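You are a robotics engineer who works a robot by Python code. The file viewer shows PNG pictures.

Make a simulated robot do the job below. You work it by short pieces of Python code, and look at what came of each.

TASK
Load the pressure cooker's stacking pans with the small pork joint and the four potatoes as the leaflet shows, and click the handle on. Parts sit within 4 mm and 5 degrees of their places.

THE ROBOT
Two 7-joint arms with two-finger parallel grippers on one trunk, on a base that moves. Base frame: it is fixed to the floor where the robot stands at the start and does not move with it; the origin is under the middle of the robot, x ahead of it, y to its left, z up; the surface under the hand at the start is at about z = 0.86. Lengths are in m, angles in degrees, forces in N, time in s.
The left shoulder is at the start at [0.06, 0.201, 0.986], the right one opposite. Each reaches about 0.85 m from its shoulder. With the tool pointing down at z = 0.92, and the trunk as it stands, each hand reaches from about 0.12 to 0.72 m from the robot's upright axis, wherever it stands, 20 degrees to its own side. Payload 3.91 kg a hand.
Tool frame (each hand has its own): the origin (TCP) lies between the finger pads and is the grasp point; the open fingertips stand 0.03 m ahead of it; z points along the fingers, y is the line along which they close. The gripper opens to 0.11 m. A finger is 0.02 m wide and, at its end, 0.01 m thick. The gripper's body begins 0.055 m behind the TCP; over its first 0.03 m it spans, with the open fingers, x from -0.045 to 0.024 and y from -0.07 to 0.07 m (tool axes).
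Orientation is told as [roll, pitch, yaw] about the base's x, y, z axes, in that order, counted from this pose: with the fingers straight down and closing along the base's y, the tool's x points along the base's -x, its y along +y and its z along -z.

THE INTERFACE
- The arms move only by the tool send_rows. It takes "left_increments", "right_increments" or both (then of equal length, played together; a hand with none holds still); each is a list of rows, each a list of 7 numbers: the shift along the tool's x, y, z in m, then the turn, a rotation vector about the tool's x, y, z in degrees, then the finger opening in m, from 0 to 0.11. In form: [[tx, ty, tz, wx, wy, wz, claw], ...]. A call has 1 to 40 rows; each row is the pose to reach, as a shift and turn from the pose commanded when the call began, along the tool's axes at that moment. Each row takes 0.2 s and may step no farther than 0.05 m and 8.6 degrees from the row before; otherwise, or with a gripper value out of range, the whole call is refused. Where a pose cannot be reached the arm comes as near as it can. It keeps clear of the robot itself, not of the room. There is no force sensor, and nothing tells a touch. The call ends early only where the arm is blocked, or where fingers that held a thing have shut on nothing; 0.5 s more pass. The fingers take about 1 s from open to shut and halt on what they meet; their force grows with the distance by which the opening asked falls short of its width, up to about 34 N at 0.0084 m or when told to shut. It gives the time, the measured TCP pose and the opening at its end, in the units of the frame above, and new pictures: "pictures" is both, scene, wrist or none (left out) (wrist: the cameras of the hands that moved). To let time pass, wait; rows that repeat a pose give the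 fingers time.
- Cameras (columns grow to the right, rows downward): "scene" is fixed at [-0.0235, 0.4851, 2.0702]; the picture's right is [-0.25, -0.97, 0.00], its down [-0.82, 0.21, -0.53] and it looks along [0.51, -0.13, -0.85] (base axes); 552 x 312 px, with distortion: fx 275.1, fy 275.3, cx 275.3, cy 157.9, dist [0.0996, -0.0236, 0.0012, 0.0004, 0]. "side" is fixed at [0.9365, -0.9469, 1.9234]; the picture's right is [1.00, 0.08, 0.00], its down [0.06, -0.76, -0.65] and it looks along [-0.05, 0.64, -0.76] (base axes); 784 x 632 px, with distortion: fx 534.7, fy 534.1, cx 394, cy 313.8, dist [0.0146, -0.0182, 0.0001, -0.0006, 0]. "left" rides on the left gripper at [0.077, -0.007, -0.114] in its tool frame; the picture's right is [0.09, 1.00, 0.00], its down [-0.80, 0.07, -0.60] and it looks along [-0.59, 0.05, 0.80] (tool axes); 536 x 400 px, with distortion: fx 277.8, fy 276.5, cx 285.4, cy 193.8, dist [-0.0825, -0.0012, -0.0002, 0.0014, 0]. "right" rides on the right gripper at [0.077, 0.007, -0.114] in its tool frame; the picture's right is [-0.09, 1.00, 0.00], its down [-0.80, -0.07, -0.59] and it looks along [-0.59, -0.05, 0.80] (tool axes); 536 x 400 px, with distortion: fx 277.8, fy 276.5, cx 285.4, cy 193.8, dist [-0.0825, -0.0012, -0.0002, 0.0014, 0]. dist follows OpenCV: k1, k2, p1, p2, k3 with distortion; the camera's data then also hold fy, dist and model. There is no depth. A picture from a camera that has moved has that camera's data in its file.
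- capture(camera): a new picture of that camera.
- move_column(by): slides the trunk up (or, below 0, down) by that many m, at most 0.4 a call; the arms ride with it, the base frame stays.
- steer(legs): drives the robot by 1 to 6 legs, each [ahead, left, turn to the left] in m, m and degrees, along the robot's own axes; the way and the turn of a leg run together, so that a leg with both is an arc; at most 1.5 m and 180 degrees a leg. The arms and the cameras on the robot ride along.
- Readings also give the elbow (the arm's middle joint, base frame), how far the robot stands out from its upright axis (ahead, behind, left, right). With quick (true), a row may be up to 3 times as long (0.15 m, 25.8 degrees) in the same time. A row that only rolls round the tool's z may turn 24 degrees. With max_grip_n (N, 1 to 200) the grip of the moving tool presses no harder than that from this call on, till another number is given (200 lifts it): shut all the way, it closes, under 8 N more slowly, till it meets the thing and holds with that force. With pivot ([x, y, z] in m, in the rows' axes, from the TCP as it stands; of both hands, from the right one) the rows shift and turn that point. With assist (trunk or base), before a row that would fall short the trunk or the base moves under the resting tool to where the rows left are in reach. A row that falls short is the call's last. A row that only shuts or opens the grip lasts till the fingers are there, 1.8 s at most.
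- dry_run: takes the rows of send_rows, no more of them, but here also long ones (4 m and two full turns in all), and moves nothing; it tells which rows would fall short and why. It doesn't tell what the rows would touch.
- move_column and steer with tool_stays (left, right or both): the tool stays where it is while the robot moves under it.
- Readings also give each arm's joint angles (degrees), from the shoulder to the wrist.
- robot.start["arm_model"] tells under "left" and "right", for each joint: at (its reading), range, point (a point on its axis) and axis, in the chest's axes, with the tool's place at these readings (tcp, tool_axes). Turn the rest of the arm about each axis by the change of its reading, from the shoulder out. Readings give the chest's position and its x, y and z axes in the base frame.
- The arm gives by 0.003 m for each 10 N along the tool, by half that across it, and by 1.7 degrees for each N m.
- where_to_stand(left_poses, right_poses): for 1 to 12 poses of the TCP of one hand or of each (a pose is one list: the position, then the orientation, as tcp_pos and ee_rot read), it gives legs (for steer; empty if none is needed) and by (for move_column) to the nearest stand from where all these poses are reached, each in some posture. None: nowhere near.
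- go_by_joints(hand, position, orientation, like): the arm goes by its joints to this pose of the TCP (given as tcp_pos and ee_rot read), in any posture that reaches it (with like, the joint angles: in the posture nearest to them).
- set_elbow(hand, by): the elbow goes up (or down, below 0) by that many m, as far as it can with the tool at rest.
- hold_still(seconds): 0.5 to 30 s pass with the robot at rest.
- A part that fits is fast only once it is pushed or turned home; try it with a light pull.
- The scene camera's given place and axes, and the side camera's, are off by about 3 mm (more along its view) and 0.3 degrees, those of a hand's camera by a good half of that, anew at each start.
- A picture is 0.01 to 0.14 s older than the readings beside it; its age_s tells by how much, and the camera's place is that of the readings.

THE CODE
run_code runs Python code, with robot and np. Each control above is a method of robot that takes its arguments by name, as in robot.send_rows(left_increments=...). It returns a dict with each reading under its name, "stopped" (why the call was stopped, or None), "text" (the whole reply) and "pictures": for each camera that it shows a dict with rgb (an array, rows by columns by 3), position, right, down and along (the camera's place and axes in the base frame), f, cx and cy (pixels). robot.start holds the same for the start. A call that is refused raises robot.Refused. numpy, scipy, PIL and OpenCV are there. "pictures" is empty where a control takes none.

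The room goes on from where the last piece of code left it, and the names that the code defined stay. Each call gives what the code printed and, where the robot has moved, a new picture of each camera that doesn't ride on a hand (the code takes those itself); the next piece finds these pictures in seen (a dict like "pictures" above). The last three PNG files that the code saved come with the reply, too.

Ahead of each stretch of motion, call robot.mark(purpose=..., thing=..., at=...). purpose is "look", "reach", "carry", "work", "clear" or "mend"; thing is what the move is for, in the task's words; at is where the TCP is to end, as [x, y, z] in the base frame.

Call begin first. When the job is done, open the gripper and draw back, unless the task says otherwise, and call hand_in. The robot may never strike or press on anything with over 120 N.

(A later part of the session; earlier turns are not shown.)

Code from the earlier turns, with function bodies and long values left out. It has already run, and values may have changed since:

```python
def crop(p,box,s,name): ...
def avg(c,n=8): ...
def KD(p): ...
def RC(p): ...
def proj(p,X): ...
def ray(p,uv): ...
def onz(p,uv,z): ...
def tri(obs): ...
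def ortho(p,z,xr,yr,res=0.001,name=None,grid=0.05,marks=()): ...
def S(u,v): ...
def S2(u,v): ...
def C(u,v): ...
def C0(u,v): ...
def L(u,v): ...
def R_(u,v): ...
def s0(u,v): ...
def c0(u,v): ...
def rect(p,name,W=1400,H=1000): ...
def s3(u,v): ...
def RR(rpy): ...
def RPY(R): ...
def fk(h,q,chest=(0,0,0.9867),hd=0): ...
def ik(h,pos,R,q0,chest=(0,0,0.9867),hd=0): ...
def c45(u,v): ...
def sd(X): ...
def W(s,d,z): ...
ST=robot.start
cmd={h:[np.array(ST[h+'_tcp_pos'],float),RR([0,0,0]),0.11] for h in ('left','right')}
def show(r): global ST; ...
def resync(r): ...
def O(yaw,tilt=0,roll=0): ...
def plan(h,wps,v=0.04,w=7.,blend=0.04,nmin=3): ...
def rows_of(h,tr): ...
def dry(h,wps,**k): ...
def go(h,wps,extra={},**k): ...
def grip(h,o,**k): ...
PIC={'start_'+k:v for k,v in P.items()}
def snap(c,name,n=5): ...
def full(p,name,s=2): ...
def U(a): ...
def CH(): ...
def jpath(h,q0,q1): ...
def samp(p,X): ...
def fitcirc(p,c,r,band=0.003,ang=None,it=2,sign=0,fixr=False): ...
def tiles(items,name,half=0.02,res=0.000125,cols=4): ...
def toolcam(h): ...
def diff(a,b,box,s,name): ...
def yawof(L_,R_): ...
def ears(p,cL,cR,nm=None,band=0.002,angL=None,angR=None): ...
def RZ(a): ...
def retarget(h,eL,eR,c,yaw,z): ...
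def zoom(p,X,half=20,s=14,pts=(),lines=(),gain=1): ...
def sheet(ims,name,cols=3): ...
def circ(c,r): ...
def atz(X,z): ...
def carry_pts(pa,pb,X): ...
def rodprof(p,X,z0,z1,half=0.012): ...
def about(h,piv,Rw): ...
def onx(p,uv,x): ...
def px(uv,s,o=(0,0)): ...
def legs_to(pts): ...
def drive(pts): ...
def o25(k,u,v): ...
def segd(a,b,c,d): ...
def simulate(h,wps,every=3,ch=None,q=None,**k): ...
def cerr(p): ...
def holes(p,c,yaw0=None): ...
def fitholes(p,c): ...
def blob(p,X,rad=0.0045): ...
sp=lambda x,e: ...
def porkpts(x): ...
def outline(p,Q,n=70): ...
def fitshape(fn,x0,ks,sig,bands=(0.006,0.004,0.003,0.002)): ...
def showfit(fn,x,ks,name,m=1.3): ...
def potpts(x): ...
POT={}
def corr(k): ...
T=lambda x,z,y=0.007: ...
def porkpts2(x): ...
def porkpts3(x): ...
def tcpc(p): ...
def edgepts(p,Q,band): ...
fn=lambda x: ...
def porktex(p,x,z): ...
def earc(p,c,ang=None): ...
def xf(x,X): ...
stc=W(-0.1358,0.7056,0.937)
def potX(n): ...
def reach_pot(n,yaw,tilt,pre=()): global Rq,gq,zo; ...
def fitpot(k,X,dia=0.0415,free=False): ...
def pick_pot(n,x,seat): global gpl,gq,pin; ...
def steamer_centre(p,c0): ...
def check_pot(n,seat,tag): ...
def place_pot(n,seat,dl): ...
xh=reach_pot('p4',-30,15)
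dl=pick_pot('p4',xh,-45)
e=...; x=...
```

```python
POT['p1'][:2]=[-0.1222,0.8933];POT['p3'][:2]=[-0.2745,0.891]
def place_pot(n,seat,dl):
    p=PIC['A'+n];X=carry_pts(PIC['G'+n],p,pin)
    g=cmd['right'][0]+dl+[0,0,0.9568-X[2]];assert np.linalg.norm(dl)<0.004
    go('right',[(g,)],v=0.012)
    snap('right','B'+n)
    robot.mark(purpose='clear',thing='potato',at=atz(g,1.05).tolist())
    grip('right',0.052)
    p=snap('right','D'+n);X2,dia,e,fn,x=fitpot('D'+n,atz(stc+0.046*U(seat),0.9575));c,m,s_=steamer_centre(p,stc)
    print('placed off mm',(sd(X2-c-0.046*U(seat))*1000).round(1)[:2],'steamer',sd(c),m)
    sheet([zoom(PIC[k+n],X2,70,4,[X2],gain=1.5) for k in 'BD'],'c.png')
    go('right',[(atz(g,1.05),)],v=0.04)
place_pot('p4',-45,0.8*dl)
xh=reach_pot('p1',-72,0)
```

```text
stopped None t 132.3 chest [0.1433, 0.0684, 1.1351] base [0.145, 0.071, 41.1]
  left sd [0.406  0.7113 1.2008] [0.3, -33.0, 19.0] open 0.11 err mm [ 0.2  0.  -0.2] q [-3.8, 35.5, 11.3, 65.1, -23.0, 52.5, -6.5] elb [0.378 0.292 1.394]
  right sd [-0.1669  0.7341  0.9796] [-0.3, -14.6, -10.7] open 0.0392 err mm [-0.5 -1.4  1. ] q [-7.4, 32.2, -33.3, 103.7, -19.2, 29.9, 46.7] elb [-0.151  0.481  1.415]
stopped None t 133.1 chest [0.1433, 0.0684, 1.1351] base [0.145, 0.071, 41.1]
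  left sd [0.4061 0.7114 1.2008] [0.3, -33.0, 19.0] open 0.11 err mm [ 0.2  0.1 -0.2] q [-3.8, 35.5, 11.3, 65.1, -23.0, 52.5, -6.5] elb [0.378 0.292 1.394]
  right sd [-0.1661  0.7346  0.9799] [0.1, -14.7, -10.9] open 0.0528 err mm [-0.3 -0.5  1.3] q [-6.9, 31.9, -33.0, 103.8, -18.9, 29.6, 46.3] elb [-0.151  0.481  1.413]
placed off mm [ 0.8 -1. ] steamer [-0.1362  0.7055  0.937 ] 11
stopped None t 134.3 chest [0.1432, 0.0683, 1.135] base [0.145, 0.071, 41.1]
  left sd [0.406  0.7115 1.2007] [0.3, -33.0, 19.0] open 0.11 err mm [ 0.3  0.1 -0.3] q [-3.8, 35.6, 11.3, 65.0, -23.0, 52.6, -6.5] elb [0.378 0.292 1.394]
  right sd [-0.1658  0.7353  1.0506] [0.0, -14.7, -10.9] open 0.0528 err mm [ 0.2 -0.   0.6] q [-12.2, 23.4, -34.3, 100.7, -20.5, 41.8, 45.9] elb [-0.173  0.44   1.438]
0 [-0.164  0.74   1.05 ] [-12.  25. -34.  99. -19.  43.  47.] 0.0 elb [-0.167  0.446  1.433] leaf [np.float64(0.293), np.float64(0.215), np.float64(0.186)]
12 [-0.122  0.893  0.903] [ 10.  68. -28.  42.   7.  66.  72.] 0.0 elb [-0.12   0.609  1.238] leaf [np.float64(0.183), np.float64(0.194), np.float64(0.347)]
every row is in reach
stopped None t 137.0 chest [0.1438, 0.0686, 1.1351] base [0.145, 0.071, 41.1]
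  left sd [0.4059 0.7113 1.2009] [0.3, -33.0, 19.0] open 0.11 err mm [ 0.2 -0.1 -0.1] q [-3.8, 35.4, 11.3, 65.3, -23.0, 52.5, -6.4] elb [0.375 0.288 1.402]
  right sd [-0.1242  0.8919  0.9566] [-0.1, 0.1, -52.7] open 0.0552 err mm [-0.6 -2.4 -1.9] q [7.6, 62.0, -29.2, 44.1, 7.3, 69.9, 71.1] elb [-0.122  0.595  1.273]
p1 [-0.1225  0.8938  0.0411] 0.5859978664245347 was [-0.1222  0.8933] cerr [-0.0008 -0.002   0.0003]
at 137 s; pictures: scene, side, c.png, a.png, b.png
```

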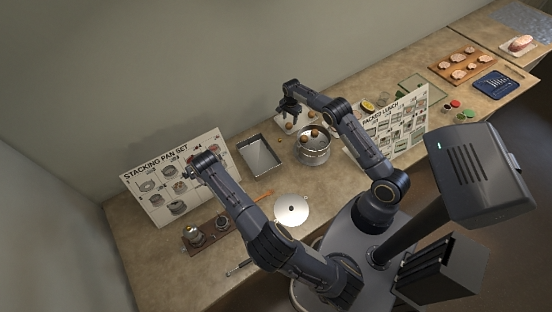

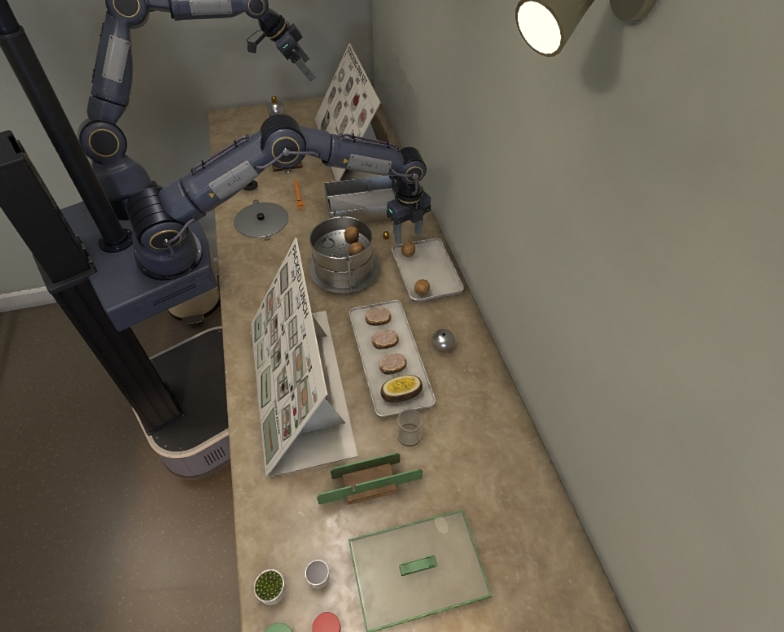

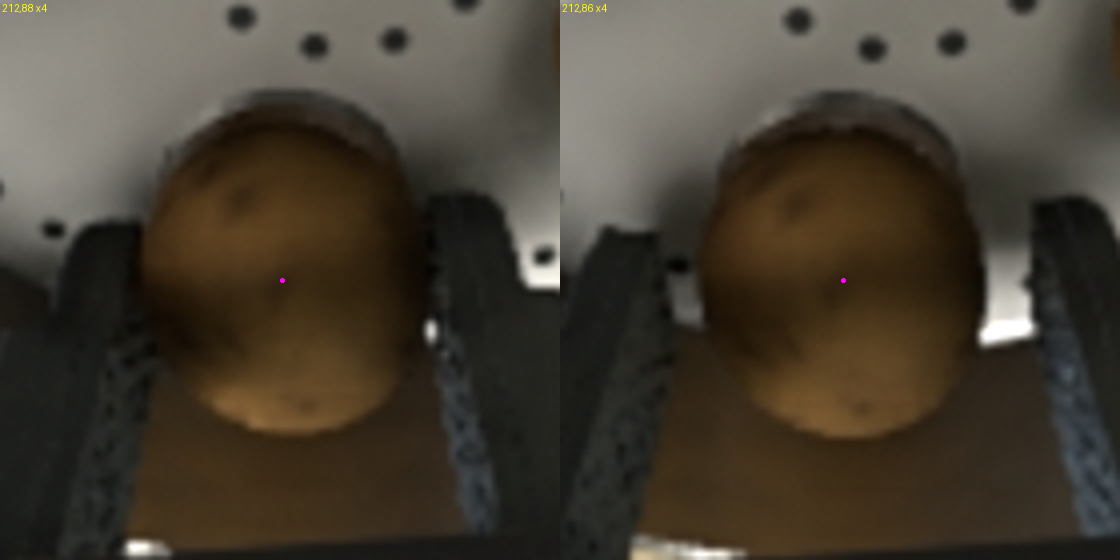

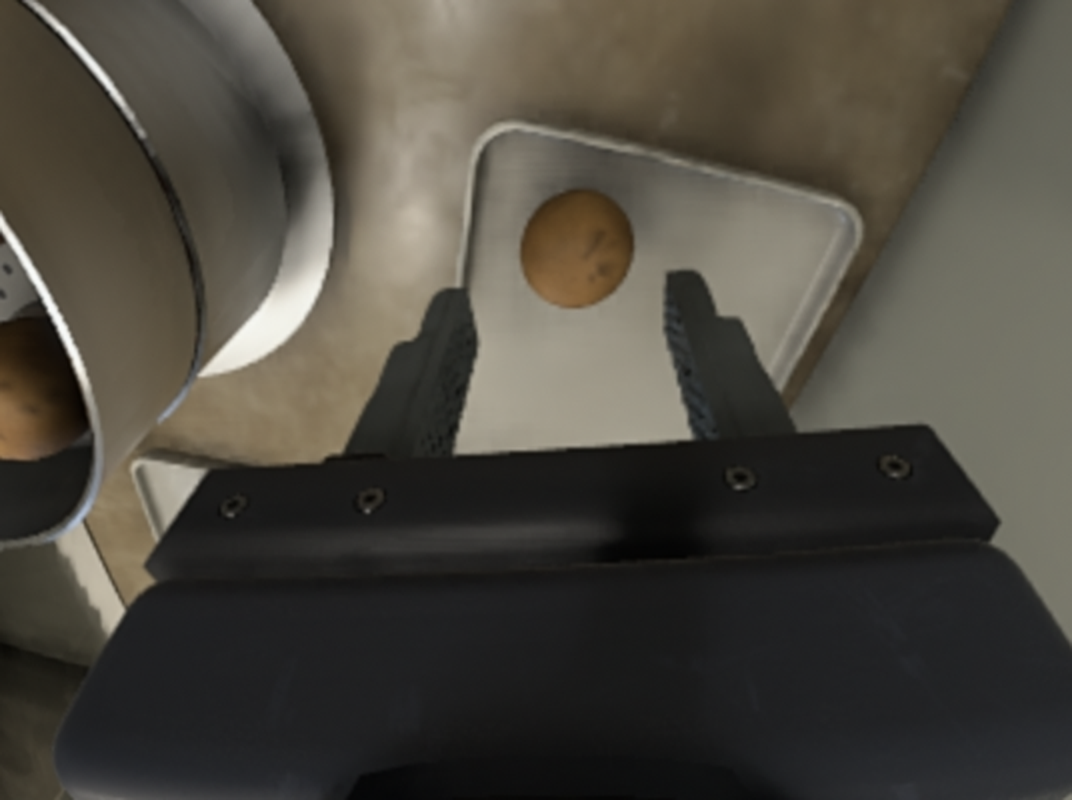

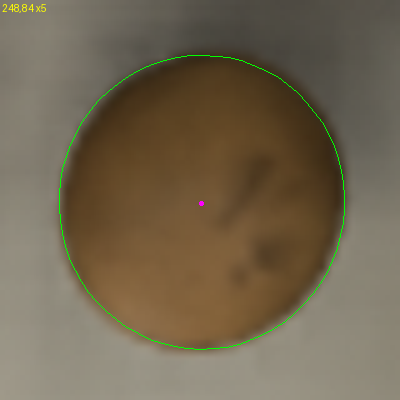

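```python
def pick_pot(n,x,seat,yaw):
    global gq,pin,gpl
    X=W((2*x[0]+POT[n][0])/3,(2*x[1]+POT[n][1])/3,0.8825)
    gq=X-Rq[:,2]*zo-cerr(PIC['H'+n])*[1,1,0]
    go('right',[(gq+[0,0,0.04],),(gq,)],v=0.02,blend=0.01)
    grip('right',0.0,max_grip_n=12)
    p=snap('right','G'+n);pin,dia,e,_,_=fitpot('G'+n,X);print('in hand',sd(pin),dia,e,Rq.T@(pin-tcpc(p)))
    assert 0.033<ST['right_opening']<0.047
    tgt=atz(stc+0.046*U(seat),0.957);R2=O(yaw)
    gpl=tgt+R2@Rq.T@(cmd['right'][0]-pin)
    robot.mark(purpose='carry',thing='potato',at=gpl.tolist())
    go('right',[(gq+[0,0,0.05],),(atz(gq,1.065)-0.2*(gq-gpl)*[1,1,0],),(atz(gpl,1.07),R2),(gpl+[0,0,0.025],)],blend=0.025)
    return check_pot(n,seat,'A')
dl=pick_pot('p1',xh,135,-45)
```

```text
stopped None t 138.3 chest [0.1452, 0.0699, 1.1365] base [0.145, 0.071, 41.1]
  left sd [0.4059 0.7114 1.2008] [0.3, -33.0, 19.0] open 0.11 err mm [ 0.3 -0.1 -0.2] q [-3.8, 35.4, 11.3, 65.2, -23.0, 52.5, -6.4] elb [0.375 0.288 1.402]
  right sd [-0.1236  0.8946  0.9028] [-0.1, 0.1, -52.7] open 0.0552 err mm [-0.4 -2.2 -0.7] q [9.9, 67.5, -28.3, 42.5, 8.0, 65.5, 71.0] elb [-0.12   0.611  1.237]
stopped None t 140.4 chest [0.1451, 0.0698, 1.1364] base [0.145, 0.071, 41.1]
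  left sd [0.4059 0.7114 1.2008] [0.3, -33.0, 19.0] open 0.11 err mm [ 0.3 -0.1 -0.2] q [-3.8, 35.4, 11.3, 65.2, -23.0, 52.5, -6.4] elb [0.377 0.287 1.401]
  right sd [-0.1237  0.8945  0.903 ] [-0.1, -0.3, -52.7] open 0.0402 err mm [-0.4 -2.4 -0.5] q [9.8, 67.5, -28.5, 42.7, 7.9, 65.4, 71.1] elb [-0.118  0.609  1.238]
in hand [-0.1217  0.8933  0.8825] 0.040559997951747855 0.7491152189842722 [ 0.0001 -0.0004  0.0199]
stopped None t 143.5 chest [0.1454, 0.0698, 1.1357] base [0.145, 0.071, 41.1]
  left sd [0.406  0.7112 1.2009] [0.3, -33.0, 19.0] open 0.11 err mm [ 0.1  0.  -0.1] q [-3.8, 35.5, 11.3, 65.1, -23.0, 52.5, -6.5] elb [0.374 0.286 1.397]
  right sd [-0.1014  0.6735  1.0033] [0.1, -0.1, -25.9] open 0.0399 err mm [-1.7  0.1  0.3] q [-12.5, 27.6, -30.2, 105.8, -8.4, 44.9, 58.5] elb [-0.155  0.456  1.432]
potato [-0.1035  0.673   0.9826] [-0.1034  0.6731  0.9826] steamer [-0.1362  0.704   0.937 ] 10 1.6180883734763507e-05 correction [-0.0003 -0.0016 -0.    ] cerr [-0.002  -0.0019 -0.0002]
at 143 s; pictures: scene, side, a.png, b.png
```

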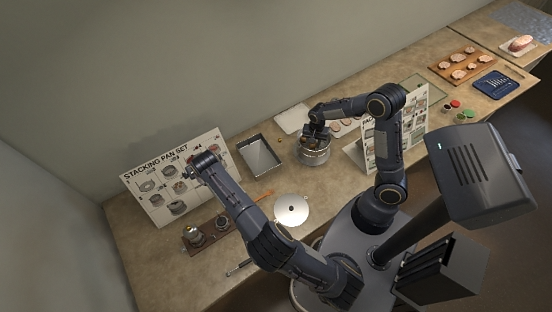

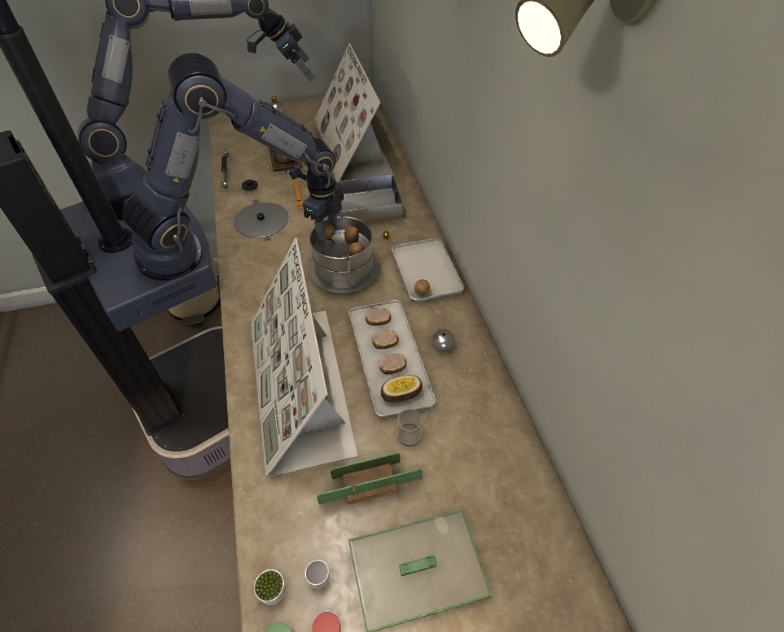

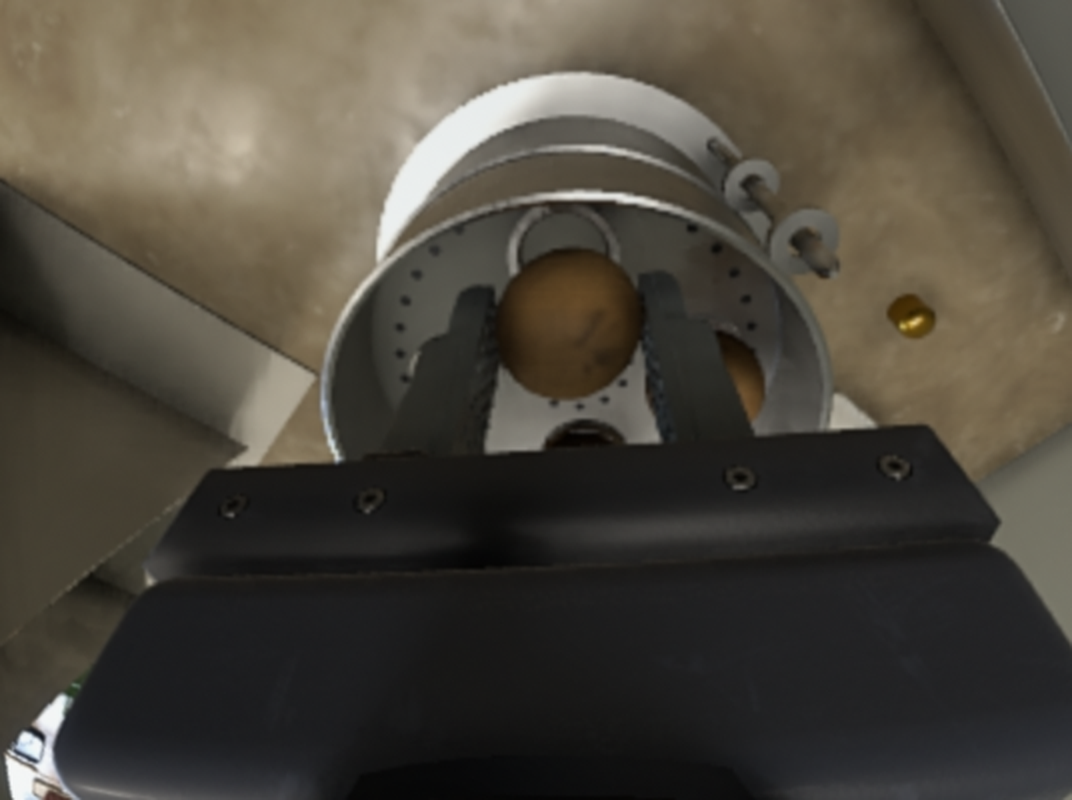

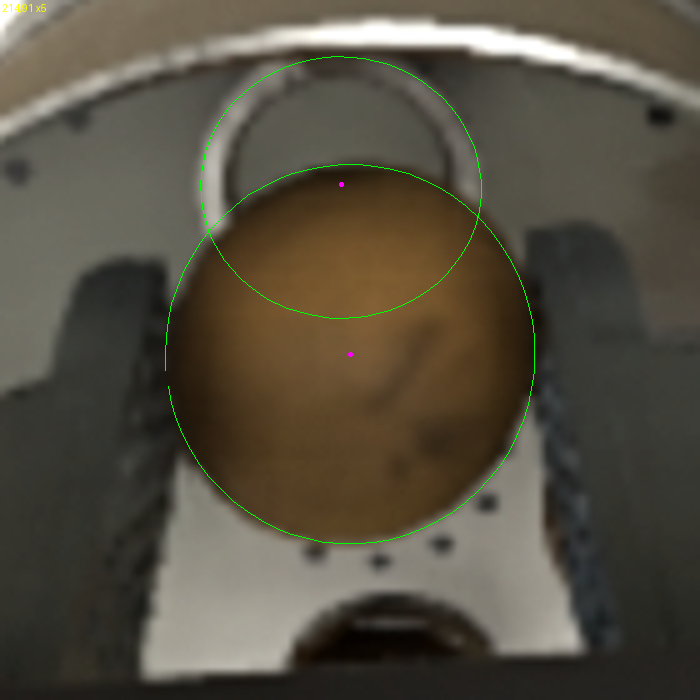

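```python
place_pot('p1',135,dl)
xh=reach_pot('p3',70,0)
```

```text
stopped None t 144.8 chest [0.1454, 0.0699, 1.1357] base [0.145, 0.071, 41.1]
  left sd [0.4061 0.7113 1.2008] [0.3, -33.0, 19.0] open 0.11 err mm [ 0.1  0.1 -0.2] q [-3.8, 35.5, 11.3, 65.1, -23.0, 52.5, -6.5] elb [0.374 0.286 1.397]
  right sd [-0.1026  0.6731  0.9778] [0.1, -0.1, -25.8] open 0.0399 err mm [-0.3 -0.3  0.6] q [-10.6, 30.7, -29.5, 106.9, -7.4, 40.6, 57.7] elb [-0.148  0.472  1.419]
stopped None t 145.6 chest [0.1454, 0.0699, 1.1357] base [0.145, 0.071, 41.1]
  left sd [0.4061 0.7113 1.2008] [0.3, -33.0, 19.0] open 0.11 err mm [ 0.1  0.1 -0.2] q [-3.8, 35.5, 11.3, 65.1, -23.0, 52.5, -6.5] elb [0.374 0.286 1.397]
  right sd [-0.1025  0.6721  0.9781] [0.0, 0.0, -25.8] open 0.052 err mm [-1.3 -0.6  0.9] q [-10.5, 30.7, -29.5, 106.8, -7.4, 40.8, 57.6] elb [-0.151  0.472  1.419]
placed off mm [ 1.2 -0.5] steamer [-0.1363  0.7037  0.937 ] 5
stopped None t 146.9 chest [0.1454, 0.0698, 1.1356] base [0.145, 0.071, 41.1]
  left sd [0.4061 0.7114 1.2006] [0.3, -33.0, 19.0] open 0.11 err mm [ 0.2  0.1 -0.4] q [-3.8, 35.6, 11.3, 65.0, -23.0, 52.6, -6.5] elb [0.374 0.286 1.397]
  right sd [-0.1022  0.6726  1.0509] [0.0, 0.0, -25.8] open 0.052 err mm [-0.9 -0.1  0.9] q [-16.4, 22.1, -31.3, 103.5, -10.4, 53.2, 60.3] elb [-0.17   0.43   1.445]
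0 [-0.105  0.676  1.05 ] [-16.  23. -31. 103. -10.  53.  58.] 0.0 elb [-0.17   0.434  1.441] leaf [np.float64(0.297), np.float64(0.232), np.float64(0.197)]
22 [-0.275  0.891  0.903] [ 31.  63.  -5.  38. -13.  68. -78.] 0.0 elb [-0.236  0.604  1.225] leaf [np.float64(0.104), np.float64(0.106), np.float64(0.307)]
every row is in reach
stopped None t 151.8 chest [0.1445, 0.0694, 1.1365] base [0.145, 0.071, 41.1]
  left sd [0.4054 0.7115 1.201 ] [0.3, -33.0, 19.0] open 0.11 err mm [ 0.5 -0.5  0. ] q [-3.8, 35.4, 11.3, 65.2, -23.0, 52.5, -6.4] elb [0.378 0.283 1.399]
  right sd [-0.275   0.89    0.9591] [0.2, 0.3, 88.9] open 0.0549 err mm [-0.8 -0.8  0.6] q [30.0, 58.3, -5.1, 37.8, -13.2, 73.6, -77.4] elb [-0.236  0.59   1.255]
p3 [-0.2734  0.8907  0.0409] 0.575139705355241 was [-0.2745  0.891 ] cerr [-0.     -0.0003  0.0004]
at 152 s; pictures: scene, side, c.png, a.png, b.png
```

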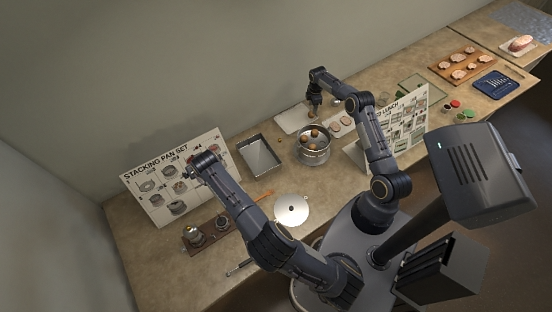

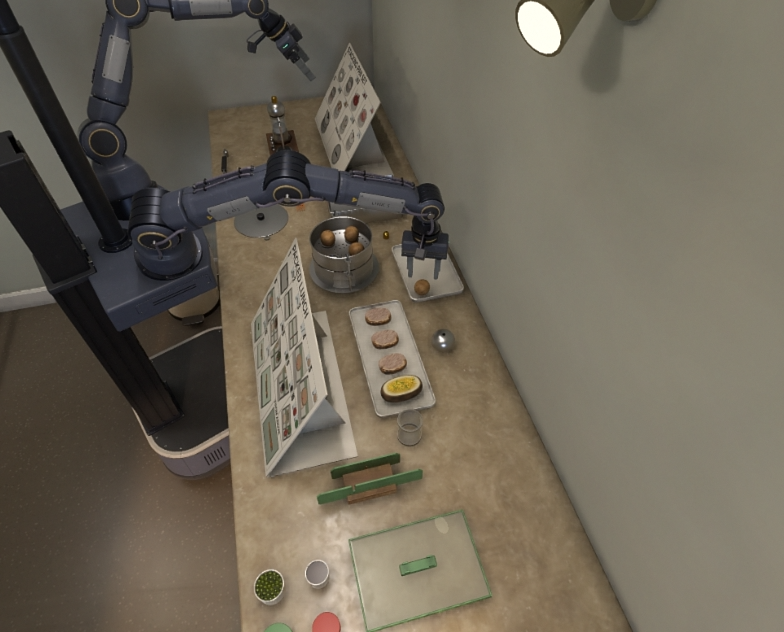

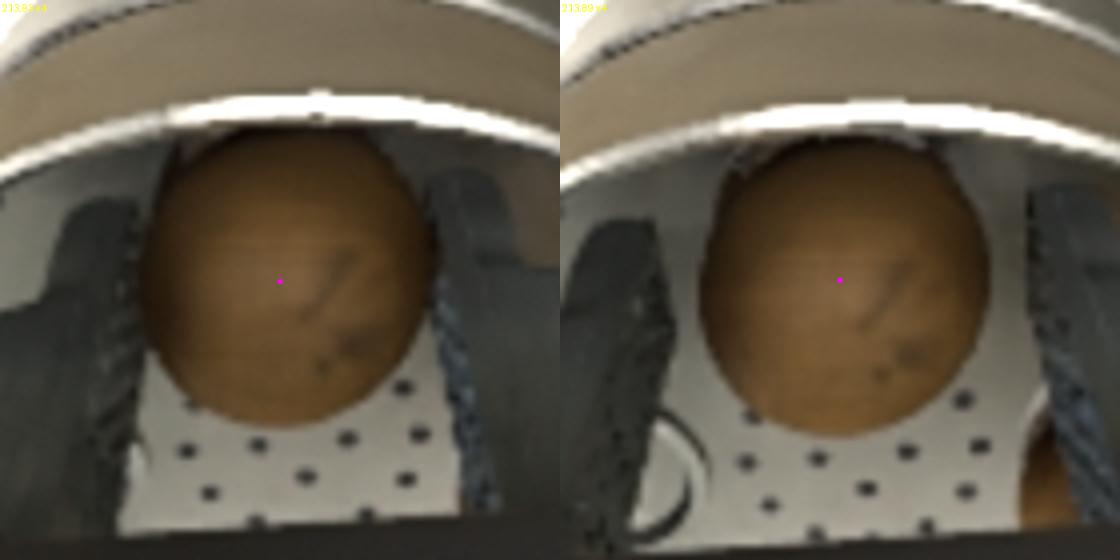

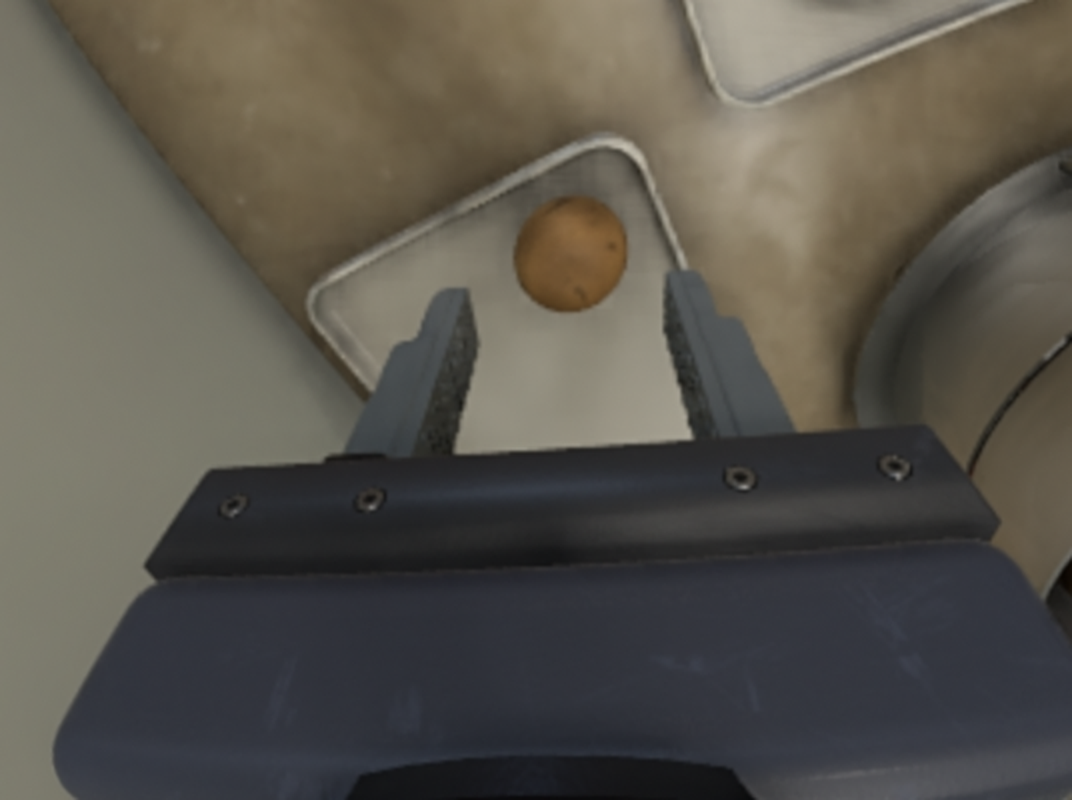

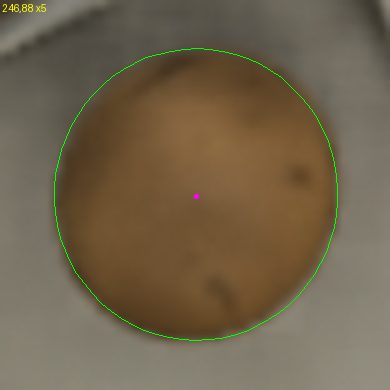

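```python
p=PIC['Hp3'];Rm=onz(p,px([(655,190),(682,260),(500,183),(560,152)],2),0.875);print(sd(Rm),(Rm-potX('p3'))@Rq)
_go=go
def go(h,wps,extra={},**k):
    global go
    go=_go
    return _go(h,[(wps[0][0],None,0.050),wps[1]],extra,**k)
dl=pick_pot('p3',xh,-135,41)
```

```text
[[-0.2797  0.8545  0.875 ]
 [-0.2503  0.8546  0.875 ]
 [-0.3054  0.9028  0.875 ]
 [-0.3057  0.8792  0.875 ]] [[ 0.0174  0.0325  0.0075]
 [-0.0102  0.0425  0.0075]
 [ 0.025  -0.0216  0.0075]
 [ 0.0334  0.0004  0.0075]]
stopped None t 153.2 chest [0.1444, 0.0694, 1.1365] base [0.145, 0.071, 41.1]
  left sd [0.4054 0.7114 1.201 ] [0.3, -33.0, 19.0] open 0.11 err mm [ 0.4 -0.5  0. ] q [-3.8, 35.4, 11.3, 65.2, -23.0, 52.5, -6.4] elb [0.378 0.283 1.399]
  right sd [-0.275   0.8901  0.9035] [0.2, -0.1, 89.3] open 0.0499 err mm [-0.5 -1.5  0. ] q [31.7, 63.2, -4.8, 37.6, -13.0, 68.7, -78.0] elb [-0.235  0.603  1.226]
stopped None t 154.6 chest [0.1446, 0.0695, 1.1365] base [0.145, 0.071, 41.1]
  left sd [0.4068 0.7117 1.2007] [0.3, -33.0, 19.0] open 0.11 err mm [ 0.3  0.9 -0.3] q [-3.8, 35.4, 11.3, 65.2, -23.0, 52.5, -6.4] elb [0.377 0.287 1.398]
  right sd [-0.2748  0.8902  0.9037] [0.3, 0.0, 89.5] open 0.0404 err mm [-0.5 -1.3  0.2] q [31.5, 63.2, -4.9, 37.7, -13.2, 68.6, -77.9] elb [-0.235  0.603  1.226]
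in hand [-0.273   0.8919  0.8825] 0.04093777920817744 0.7250660652226202 [-0.0001  0.0011  0.022 ]
stopped None t 157.6 chest [0.1456, 0.0684, 1.1355] base [0.145, 0.071, 41.1]
  left sd [0.4071 0.7115 1.2007] [0.3, -33.0, 19.0] open 0.11 err mm [ 0.   1.1 -0.3] q [-3.8, 35.5, 11.3, 65.0, -23.0, 52.5, -6.5] elb [0.377 0.289 1.399]
  right sd [-0.1693  0.6712  1.0035] [0.3, 0.3, 60.0] open 0.0404 err mm [-0.6 -1.   0.5] q [10.5, 21.6, -12.4, 106.4, -19.4, 46.7, -28.0] elb [-0.222  0.449  1.424]
potato [-0.1705  0.6711  0.9799] [-0.1704  0.6713  0.9799] steamer [-0.1374  0.7042  0.937 ] 8 0.0001709221775959644 correction [ 0.0005  0.0004 -0.    ] cerr [-0.002  -0.0007 -0.0011]
at 158 s; pictures: scene, side, a.png, b.png
```

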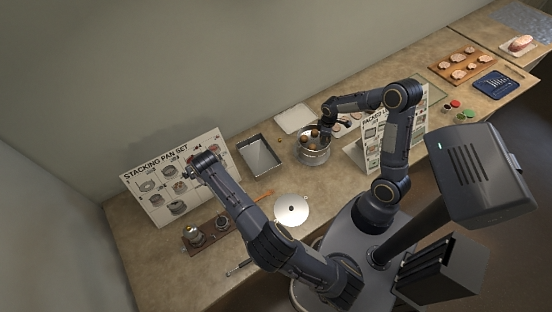

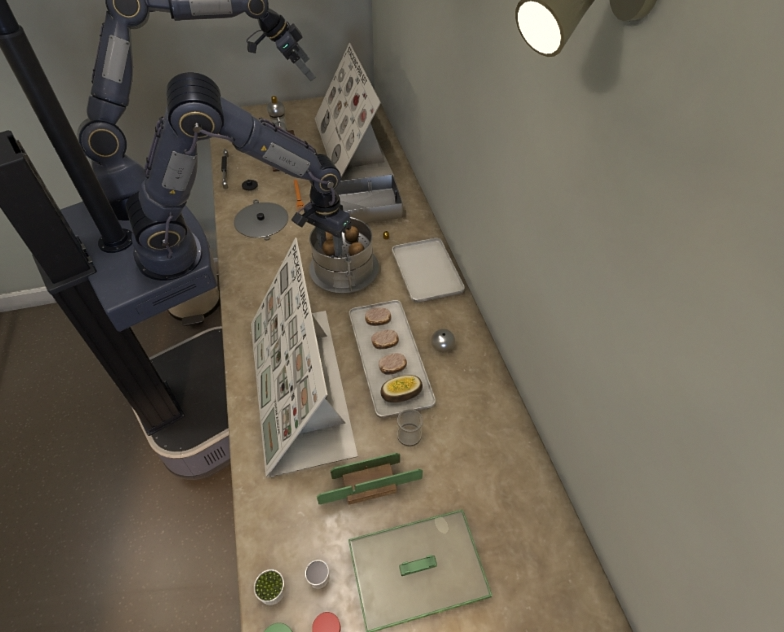

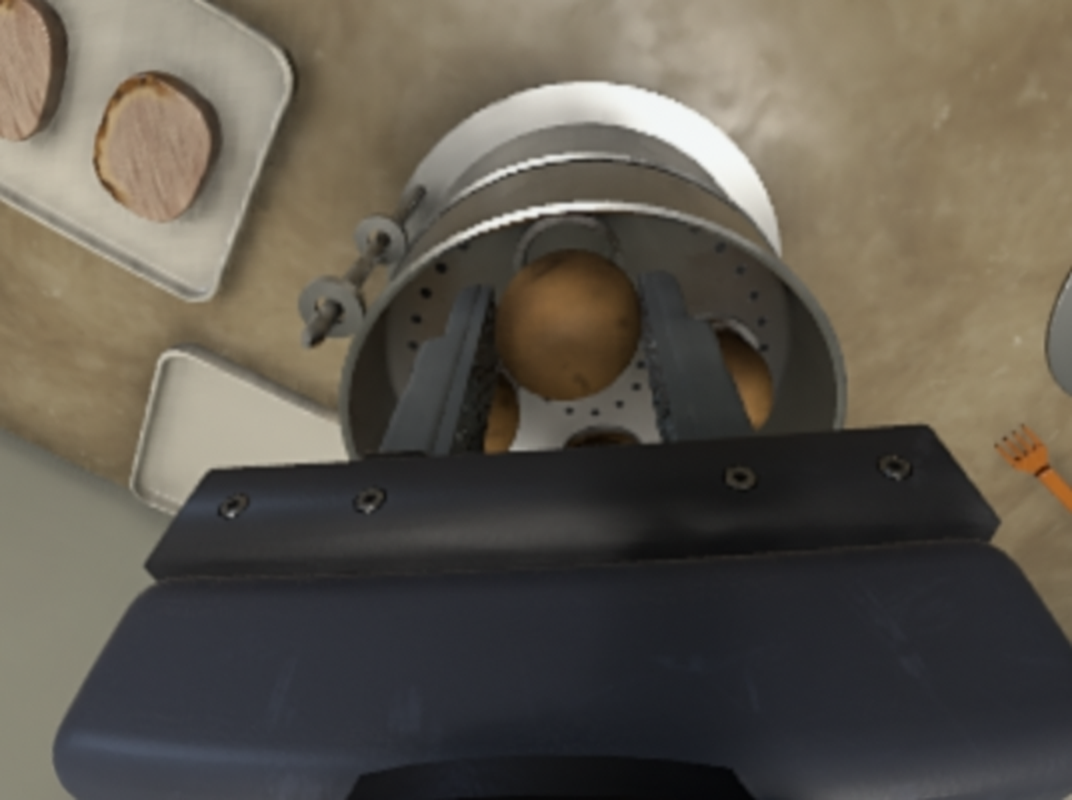

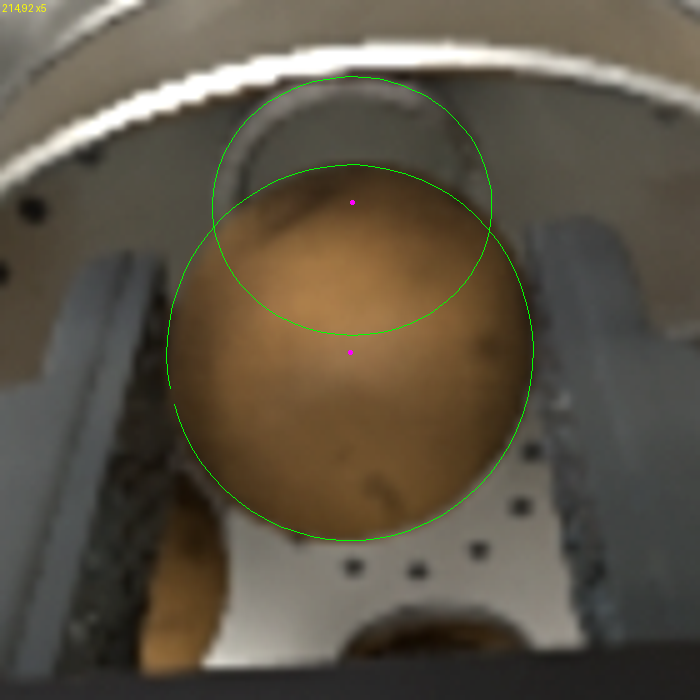

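```python
n='p3';p=PIC['A'+n];X=carry_pts(PIC['G'+n],p,pin)
g=cmd['right'][0]+dl+[0,0,0.9560-X[2]]
go('right',[(g,)],v=0.012)
robot.mark(purpose='clear',thing='potato',at=W(-0.135,0.68,1.085).tolist())
grip('right',0.052)
go('right',[(atz(g,1.055),),(W(-0.135,0.68,1.085),O(30),0.052)],blend=0.02)
p=snap('right','R46');full(p,'a.png',2.5);crop(snap('side','S46'),(290,170,400,300),8,'c.png');snap('scene','C46')
c,m,s_=steamer_centre(p,stc);print('steamer',sd(c),m)
ims=[]
for a in (45,-45,135,-135):
    T_=atz(c+0.046*U(a),0.9575);X2,dia,e,fn,x=fitpot('R46',T_);X3=fitpot(corr('S46'),T_)[0]
    print(a,(sd(X2-T_)*1000).round(1),round(e,2),(sd(X3-T_)*1000).round(1))
    ims.append(zoom(p,X2,36,6,[T_],[onz(p,outline(p,potpts([*sd(T_),.0405,.0405,.044]))[0],0.5)],1.4))
sheet(ims,'b.png',2)
```

```text
stopped None t 158.9 chest [0.1456, 0.0684, 1.1355] base [0.145, 0.071, 41.1]
  left sd [0.4072 0.7115 1.2006] [0.3, -33.0, 19.0] open 0.11 err mm [ 0.   1.2 -0.4] q [-3.8, 35.5, 11.3, 65.0, -23.0, 52.6, -6.5] elb [0.377 0.289 1.399]
  right sd [-0.1682  0.671   0.9782] [0.2, 0.3, 60.0] open 0.0404 err mm [-1.3 -0.6 -0.9] q [11.4, 24.7, -12.7, 107.1, -19.6, 42.8, -27.8] elb [-0.217  0.462  1.413]
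stopped None t 159.6 chest [0.1456, 0.0684, 1.1355] base [0.145, 0.071, 41.1]
  left sd [0.4072 0.7115 1.2006] [0.3, -33.0, 19.0] open 0.11 err mm [ 0.   1.2 -0.4] q [-3.8, 35.6, 11.3, 65.0, -23.0, 52.6, -6.5] elb [0.377 0.289 1.399]
  right sd [-0.1682  0.6706  0.9785] [-0.1, 0.2, 60.0] open 0.0525 err mm [-1.7 -0.8 -0.6] q [11.1, 24.5, -12.9, 107.4, -20.1, 42.4, -27.2] elb [-0.219  0.465  1.417]
stopped None t 161.4 chest [0.1455, 0.0685, 1.1355] base [0.145, 0.071, 41.1]
  left sd [0.4073 0.7115 1.2006] [0.3, -33.0, 19.0] open 0.11 err mm [-0.1  1.3 -0.4] q [-3.8, 35.6, 11.3, 65.0, -23.0, 52.6, -6.5] elb [0.377 0.289 1.399]
  right sd [-0.1354  0.6802  1.0862] [0.0, 0.2, 49.1] open 0.0525 err mm [ 0.3 -0.3  1.2] q [2.0, 15.8, -11.5, 99.6, -18.7, 61.7, -12.4] elb [-0.218  0.418  1.441]
steamer [-0.1355  0.7065  0.937 ] 22
45 [ 0.4 -0.4  0. ] 0.43 [-3.7 -2.7  0. ]
-45 [-0.4 -0.5  0. ] 0.4 [-2.9 -2.   0. ]
135 [-0.3  0.3  0. ] 0.59 [-2. -2.  0.]
-135 [-0.1 -1.1  0. ] 0.7 [-0.5 -2.2  0. ]
at 161 s; pictures: scene, side, a.png, c.png, b.png
```

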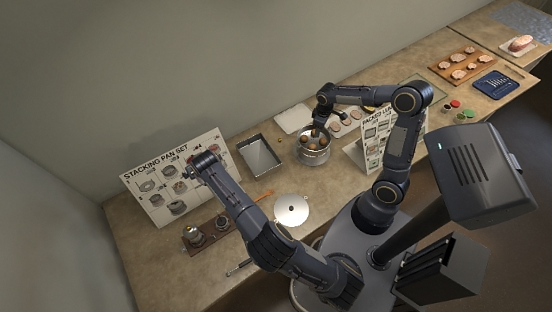

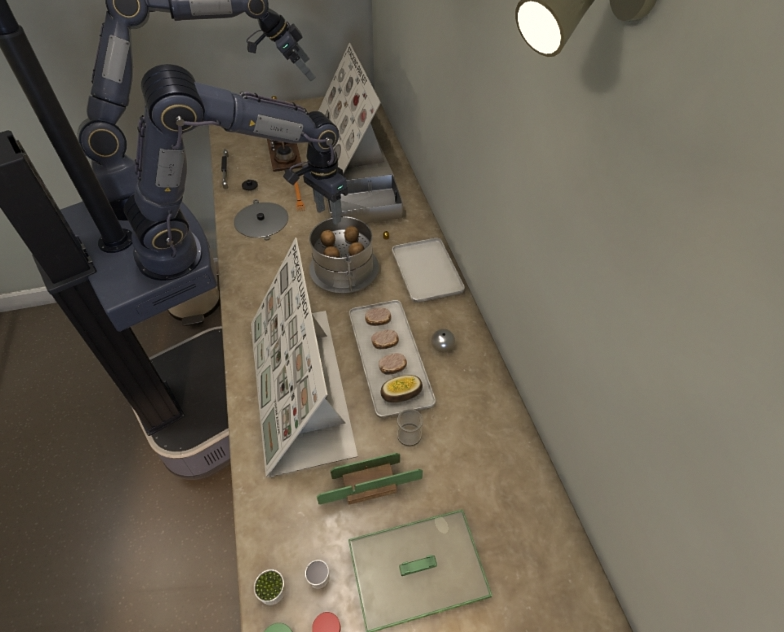

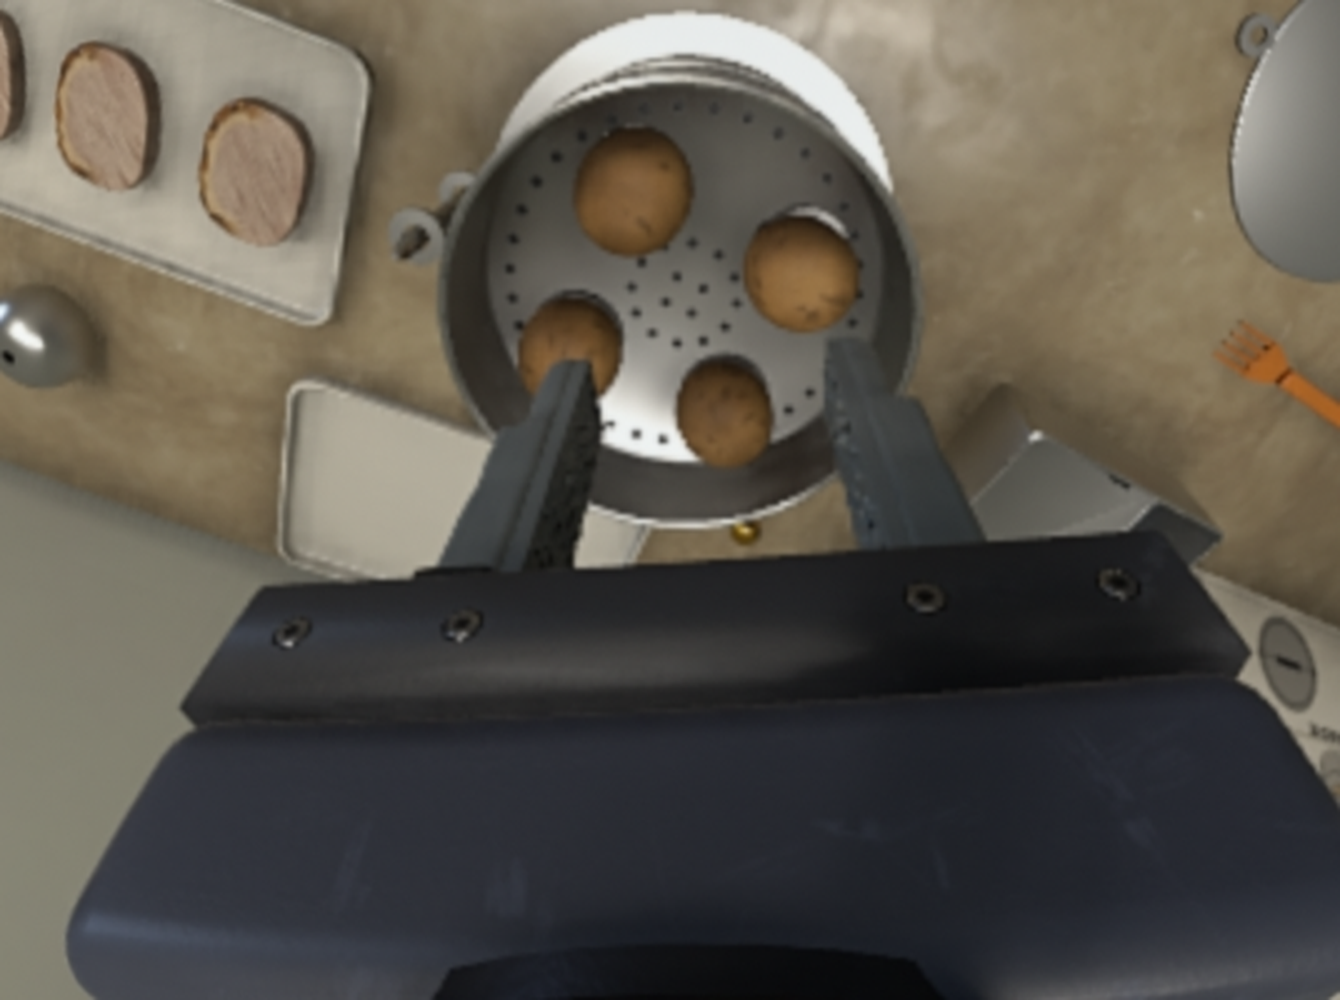

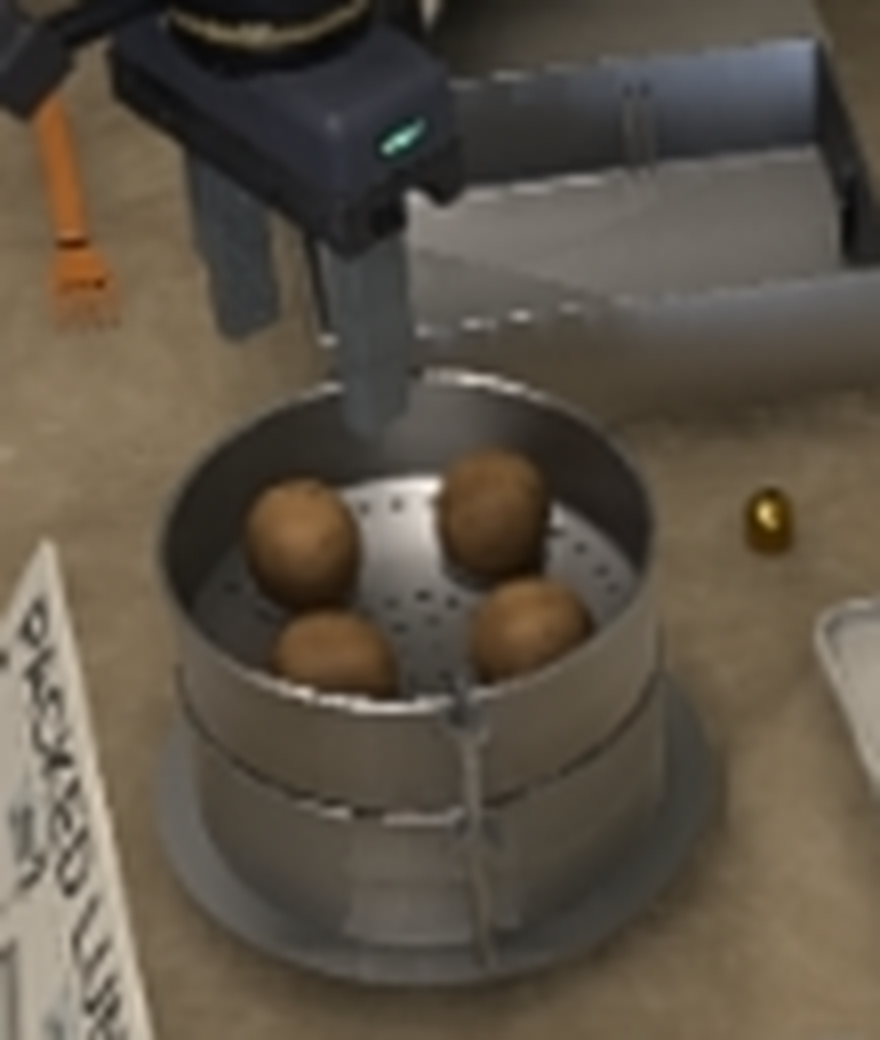

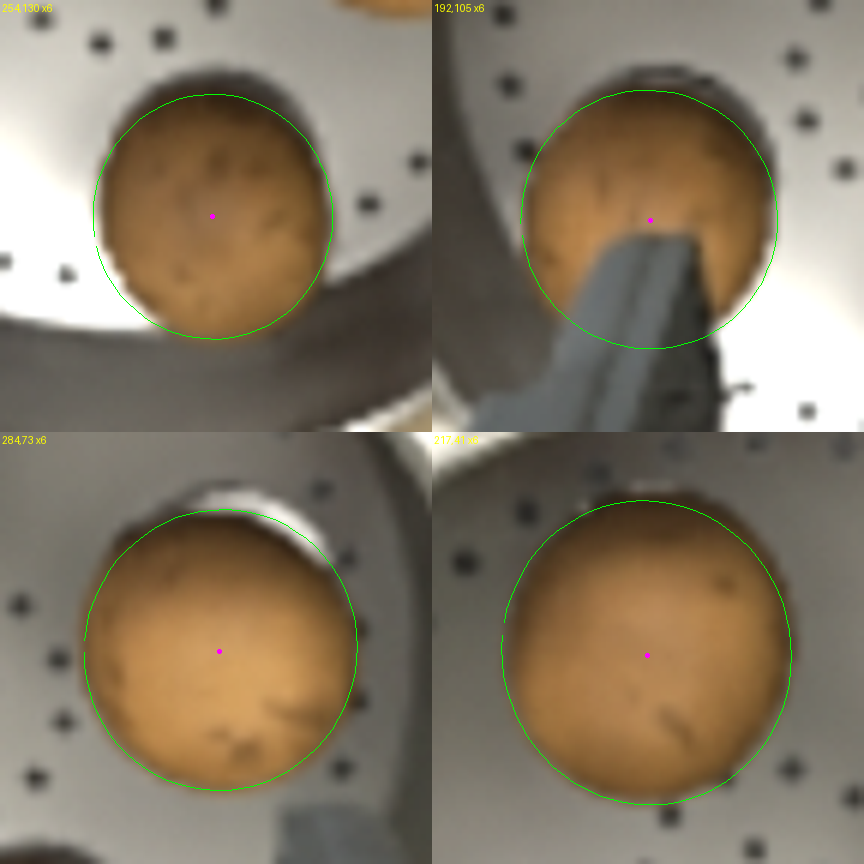

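```python
lc=W(0.1395,0.4997,0.8635);lyaw=5.3;Rl=O(lyaw)
wp=[(W(0.06,0.55,1.07),O(12),0.045),(atz(lc,1.0),Rl,0.04),(atz(lc,0.945),)]
simulate('right',wp+[(atz(lc,0.897),)]);d_=dry('right',wp+[(atz(lc,0.897),)]);assert 'every row' in d_['text']
robot.mark(purpose='reach',thing='lid',at=atz(lc,0.897).tolist())
go('right',wp)
p=snap('right','R47');full(p,'a.png',2.5)
el=[earc(p,fitcirc(p,lc+s*0.0905*U(lyaw+90),0.009,0.003,it=3)[0])[0] for s in (1,-1)];print(sd(el),sd((el[0]+el[1])/2),np.linalg.norm(el[0]-el[1]),yawof(*el),sd(cerr(p)))
sheet([zoom(p,e,20,10,[e],[circ(e,0.009)]) for e in el]+[zoom(p,atz(lc,0.87),25,8,[],[circ(atz((el[0]+el[1])/2,z),0.01) for z in (0.8635,0.88)],1.5)]+[zoom(PIC[k],atz(lc,0.87),12,17,[atz(lc,z) for z in (0.863,0.873,0.883)],[],1.5) for k in ('S46c',corr('C46'),'start_right')],'b.png')
```

```text
0 [-0.126  0.674  1.084] [  1.  16. -11. 101. -19.  61.  -9.] 0.0 elb [-0.219  0.418  1.441] leaf [np.float64(0.295), np.float64(0.237), np.float64(0.178)]
3 [-0.04   0.617  1.078] [-12.  16.  -8. 110. -21.  58.  17.] 0.0 elb [-0.203  0.408  1.448] leaf [np.float64(0.301), np.float64(0.28), np.float64(0.242)]
6 [0.055 0.553 1.065] [-26.  22.  -5. 113. -21.  55.  45.] 0.0 elb [-0.159  0.415  1.45 ] leaf [np.float64(0.305), np.float64(0.34), np.float64(0.337)]
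9 [0.13  0.506 1.   ] [-36.  36.  -5. 113. -21.  43.  64.] 0.0 elb [-0.071  0.434  1.432] leaf [np.float64(0.311), np.float64(0.38), np.float64(0.418)]
12 [0.139 0.5   0.905] [-36.  52.  -9. 114. -23.  27.  69.] 0.0 elb [0.001 0.46  1.387] leaf [np.float64(0.312), np.float64(0.384), np.float64(0.429)]
13 [0.139 0.5   0.897] [-36.  53.  -9. 113. -24.  26.  69.] 0.0 elb [0.007 0.462 1.382] leaf [np.float64(0.312), np.float64(0.384), np.float64(0.429)]
every row is in reach
stopped None t 165.0 chest [0.1435, 0.0694, 1.1354] base [0.145, 0.071, 41.1]
  left sd [0.4071 0.712  1.2003] [0.4, -32.9, 19.0] open 0.11 err mm [ 0.5  1.3 -0.7] q [-3.8, 35.5, 11.4, 65.0, -23.0, 52.6, -6.5] elb [0.377 0.289 1.399]
  right sd [0.1384 0.4989 0.9464] [-0.3, 0.0, 24.6] open 0.04 err mm [-0.4 -1.3  1.4] q [-37.3, 44.6, -7.7, 114.2, -21.4, 34.1, 67.0] elb [-0.027  0.443  1.412]
[[0.2298 0.4921 0.8635]
 [0.0487 0.5088 0.8635]] [0.1393 0.5005 0.8635] 0.181888516307462 5.276125903906361 [-0.0017 -0.0015  0.0025]
at 165 s; pictures: scene, side, a.png, b.png
```

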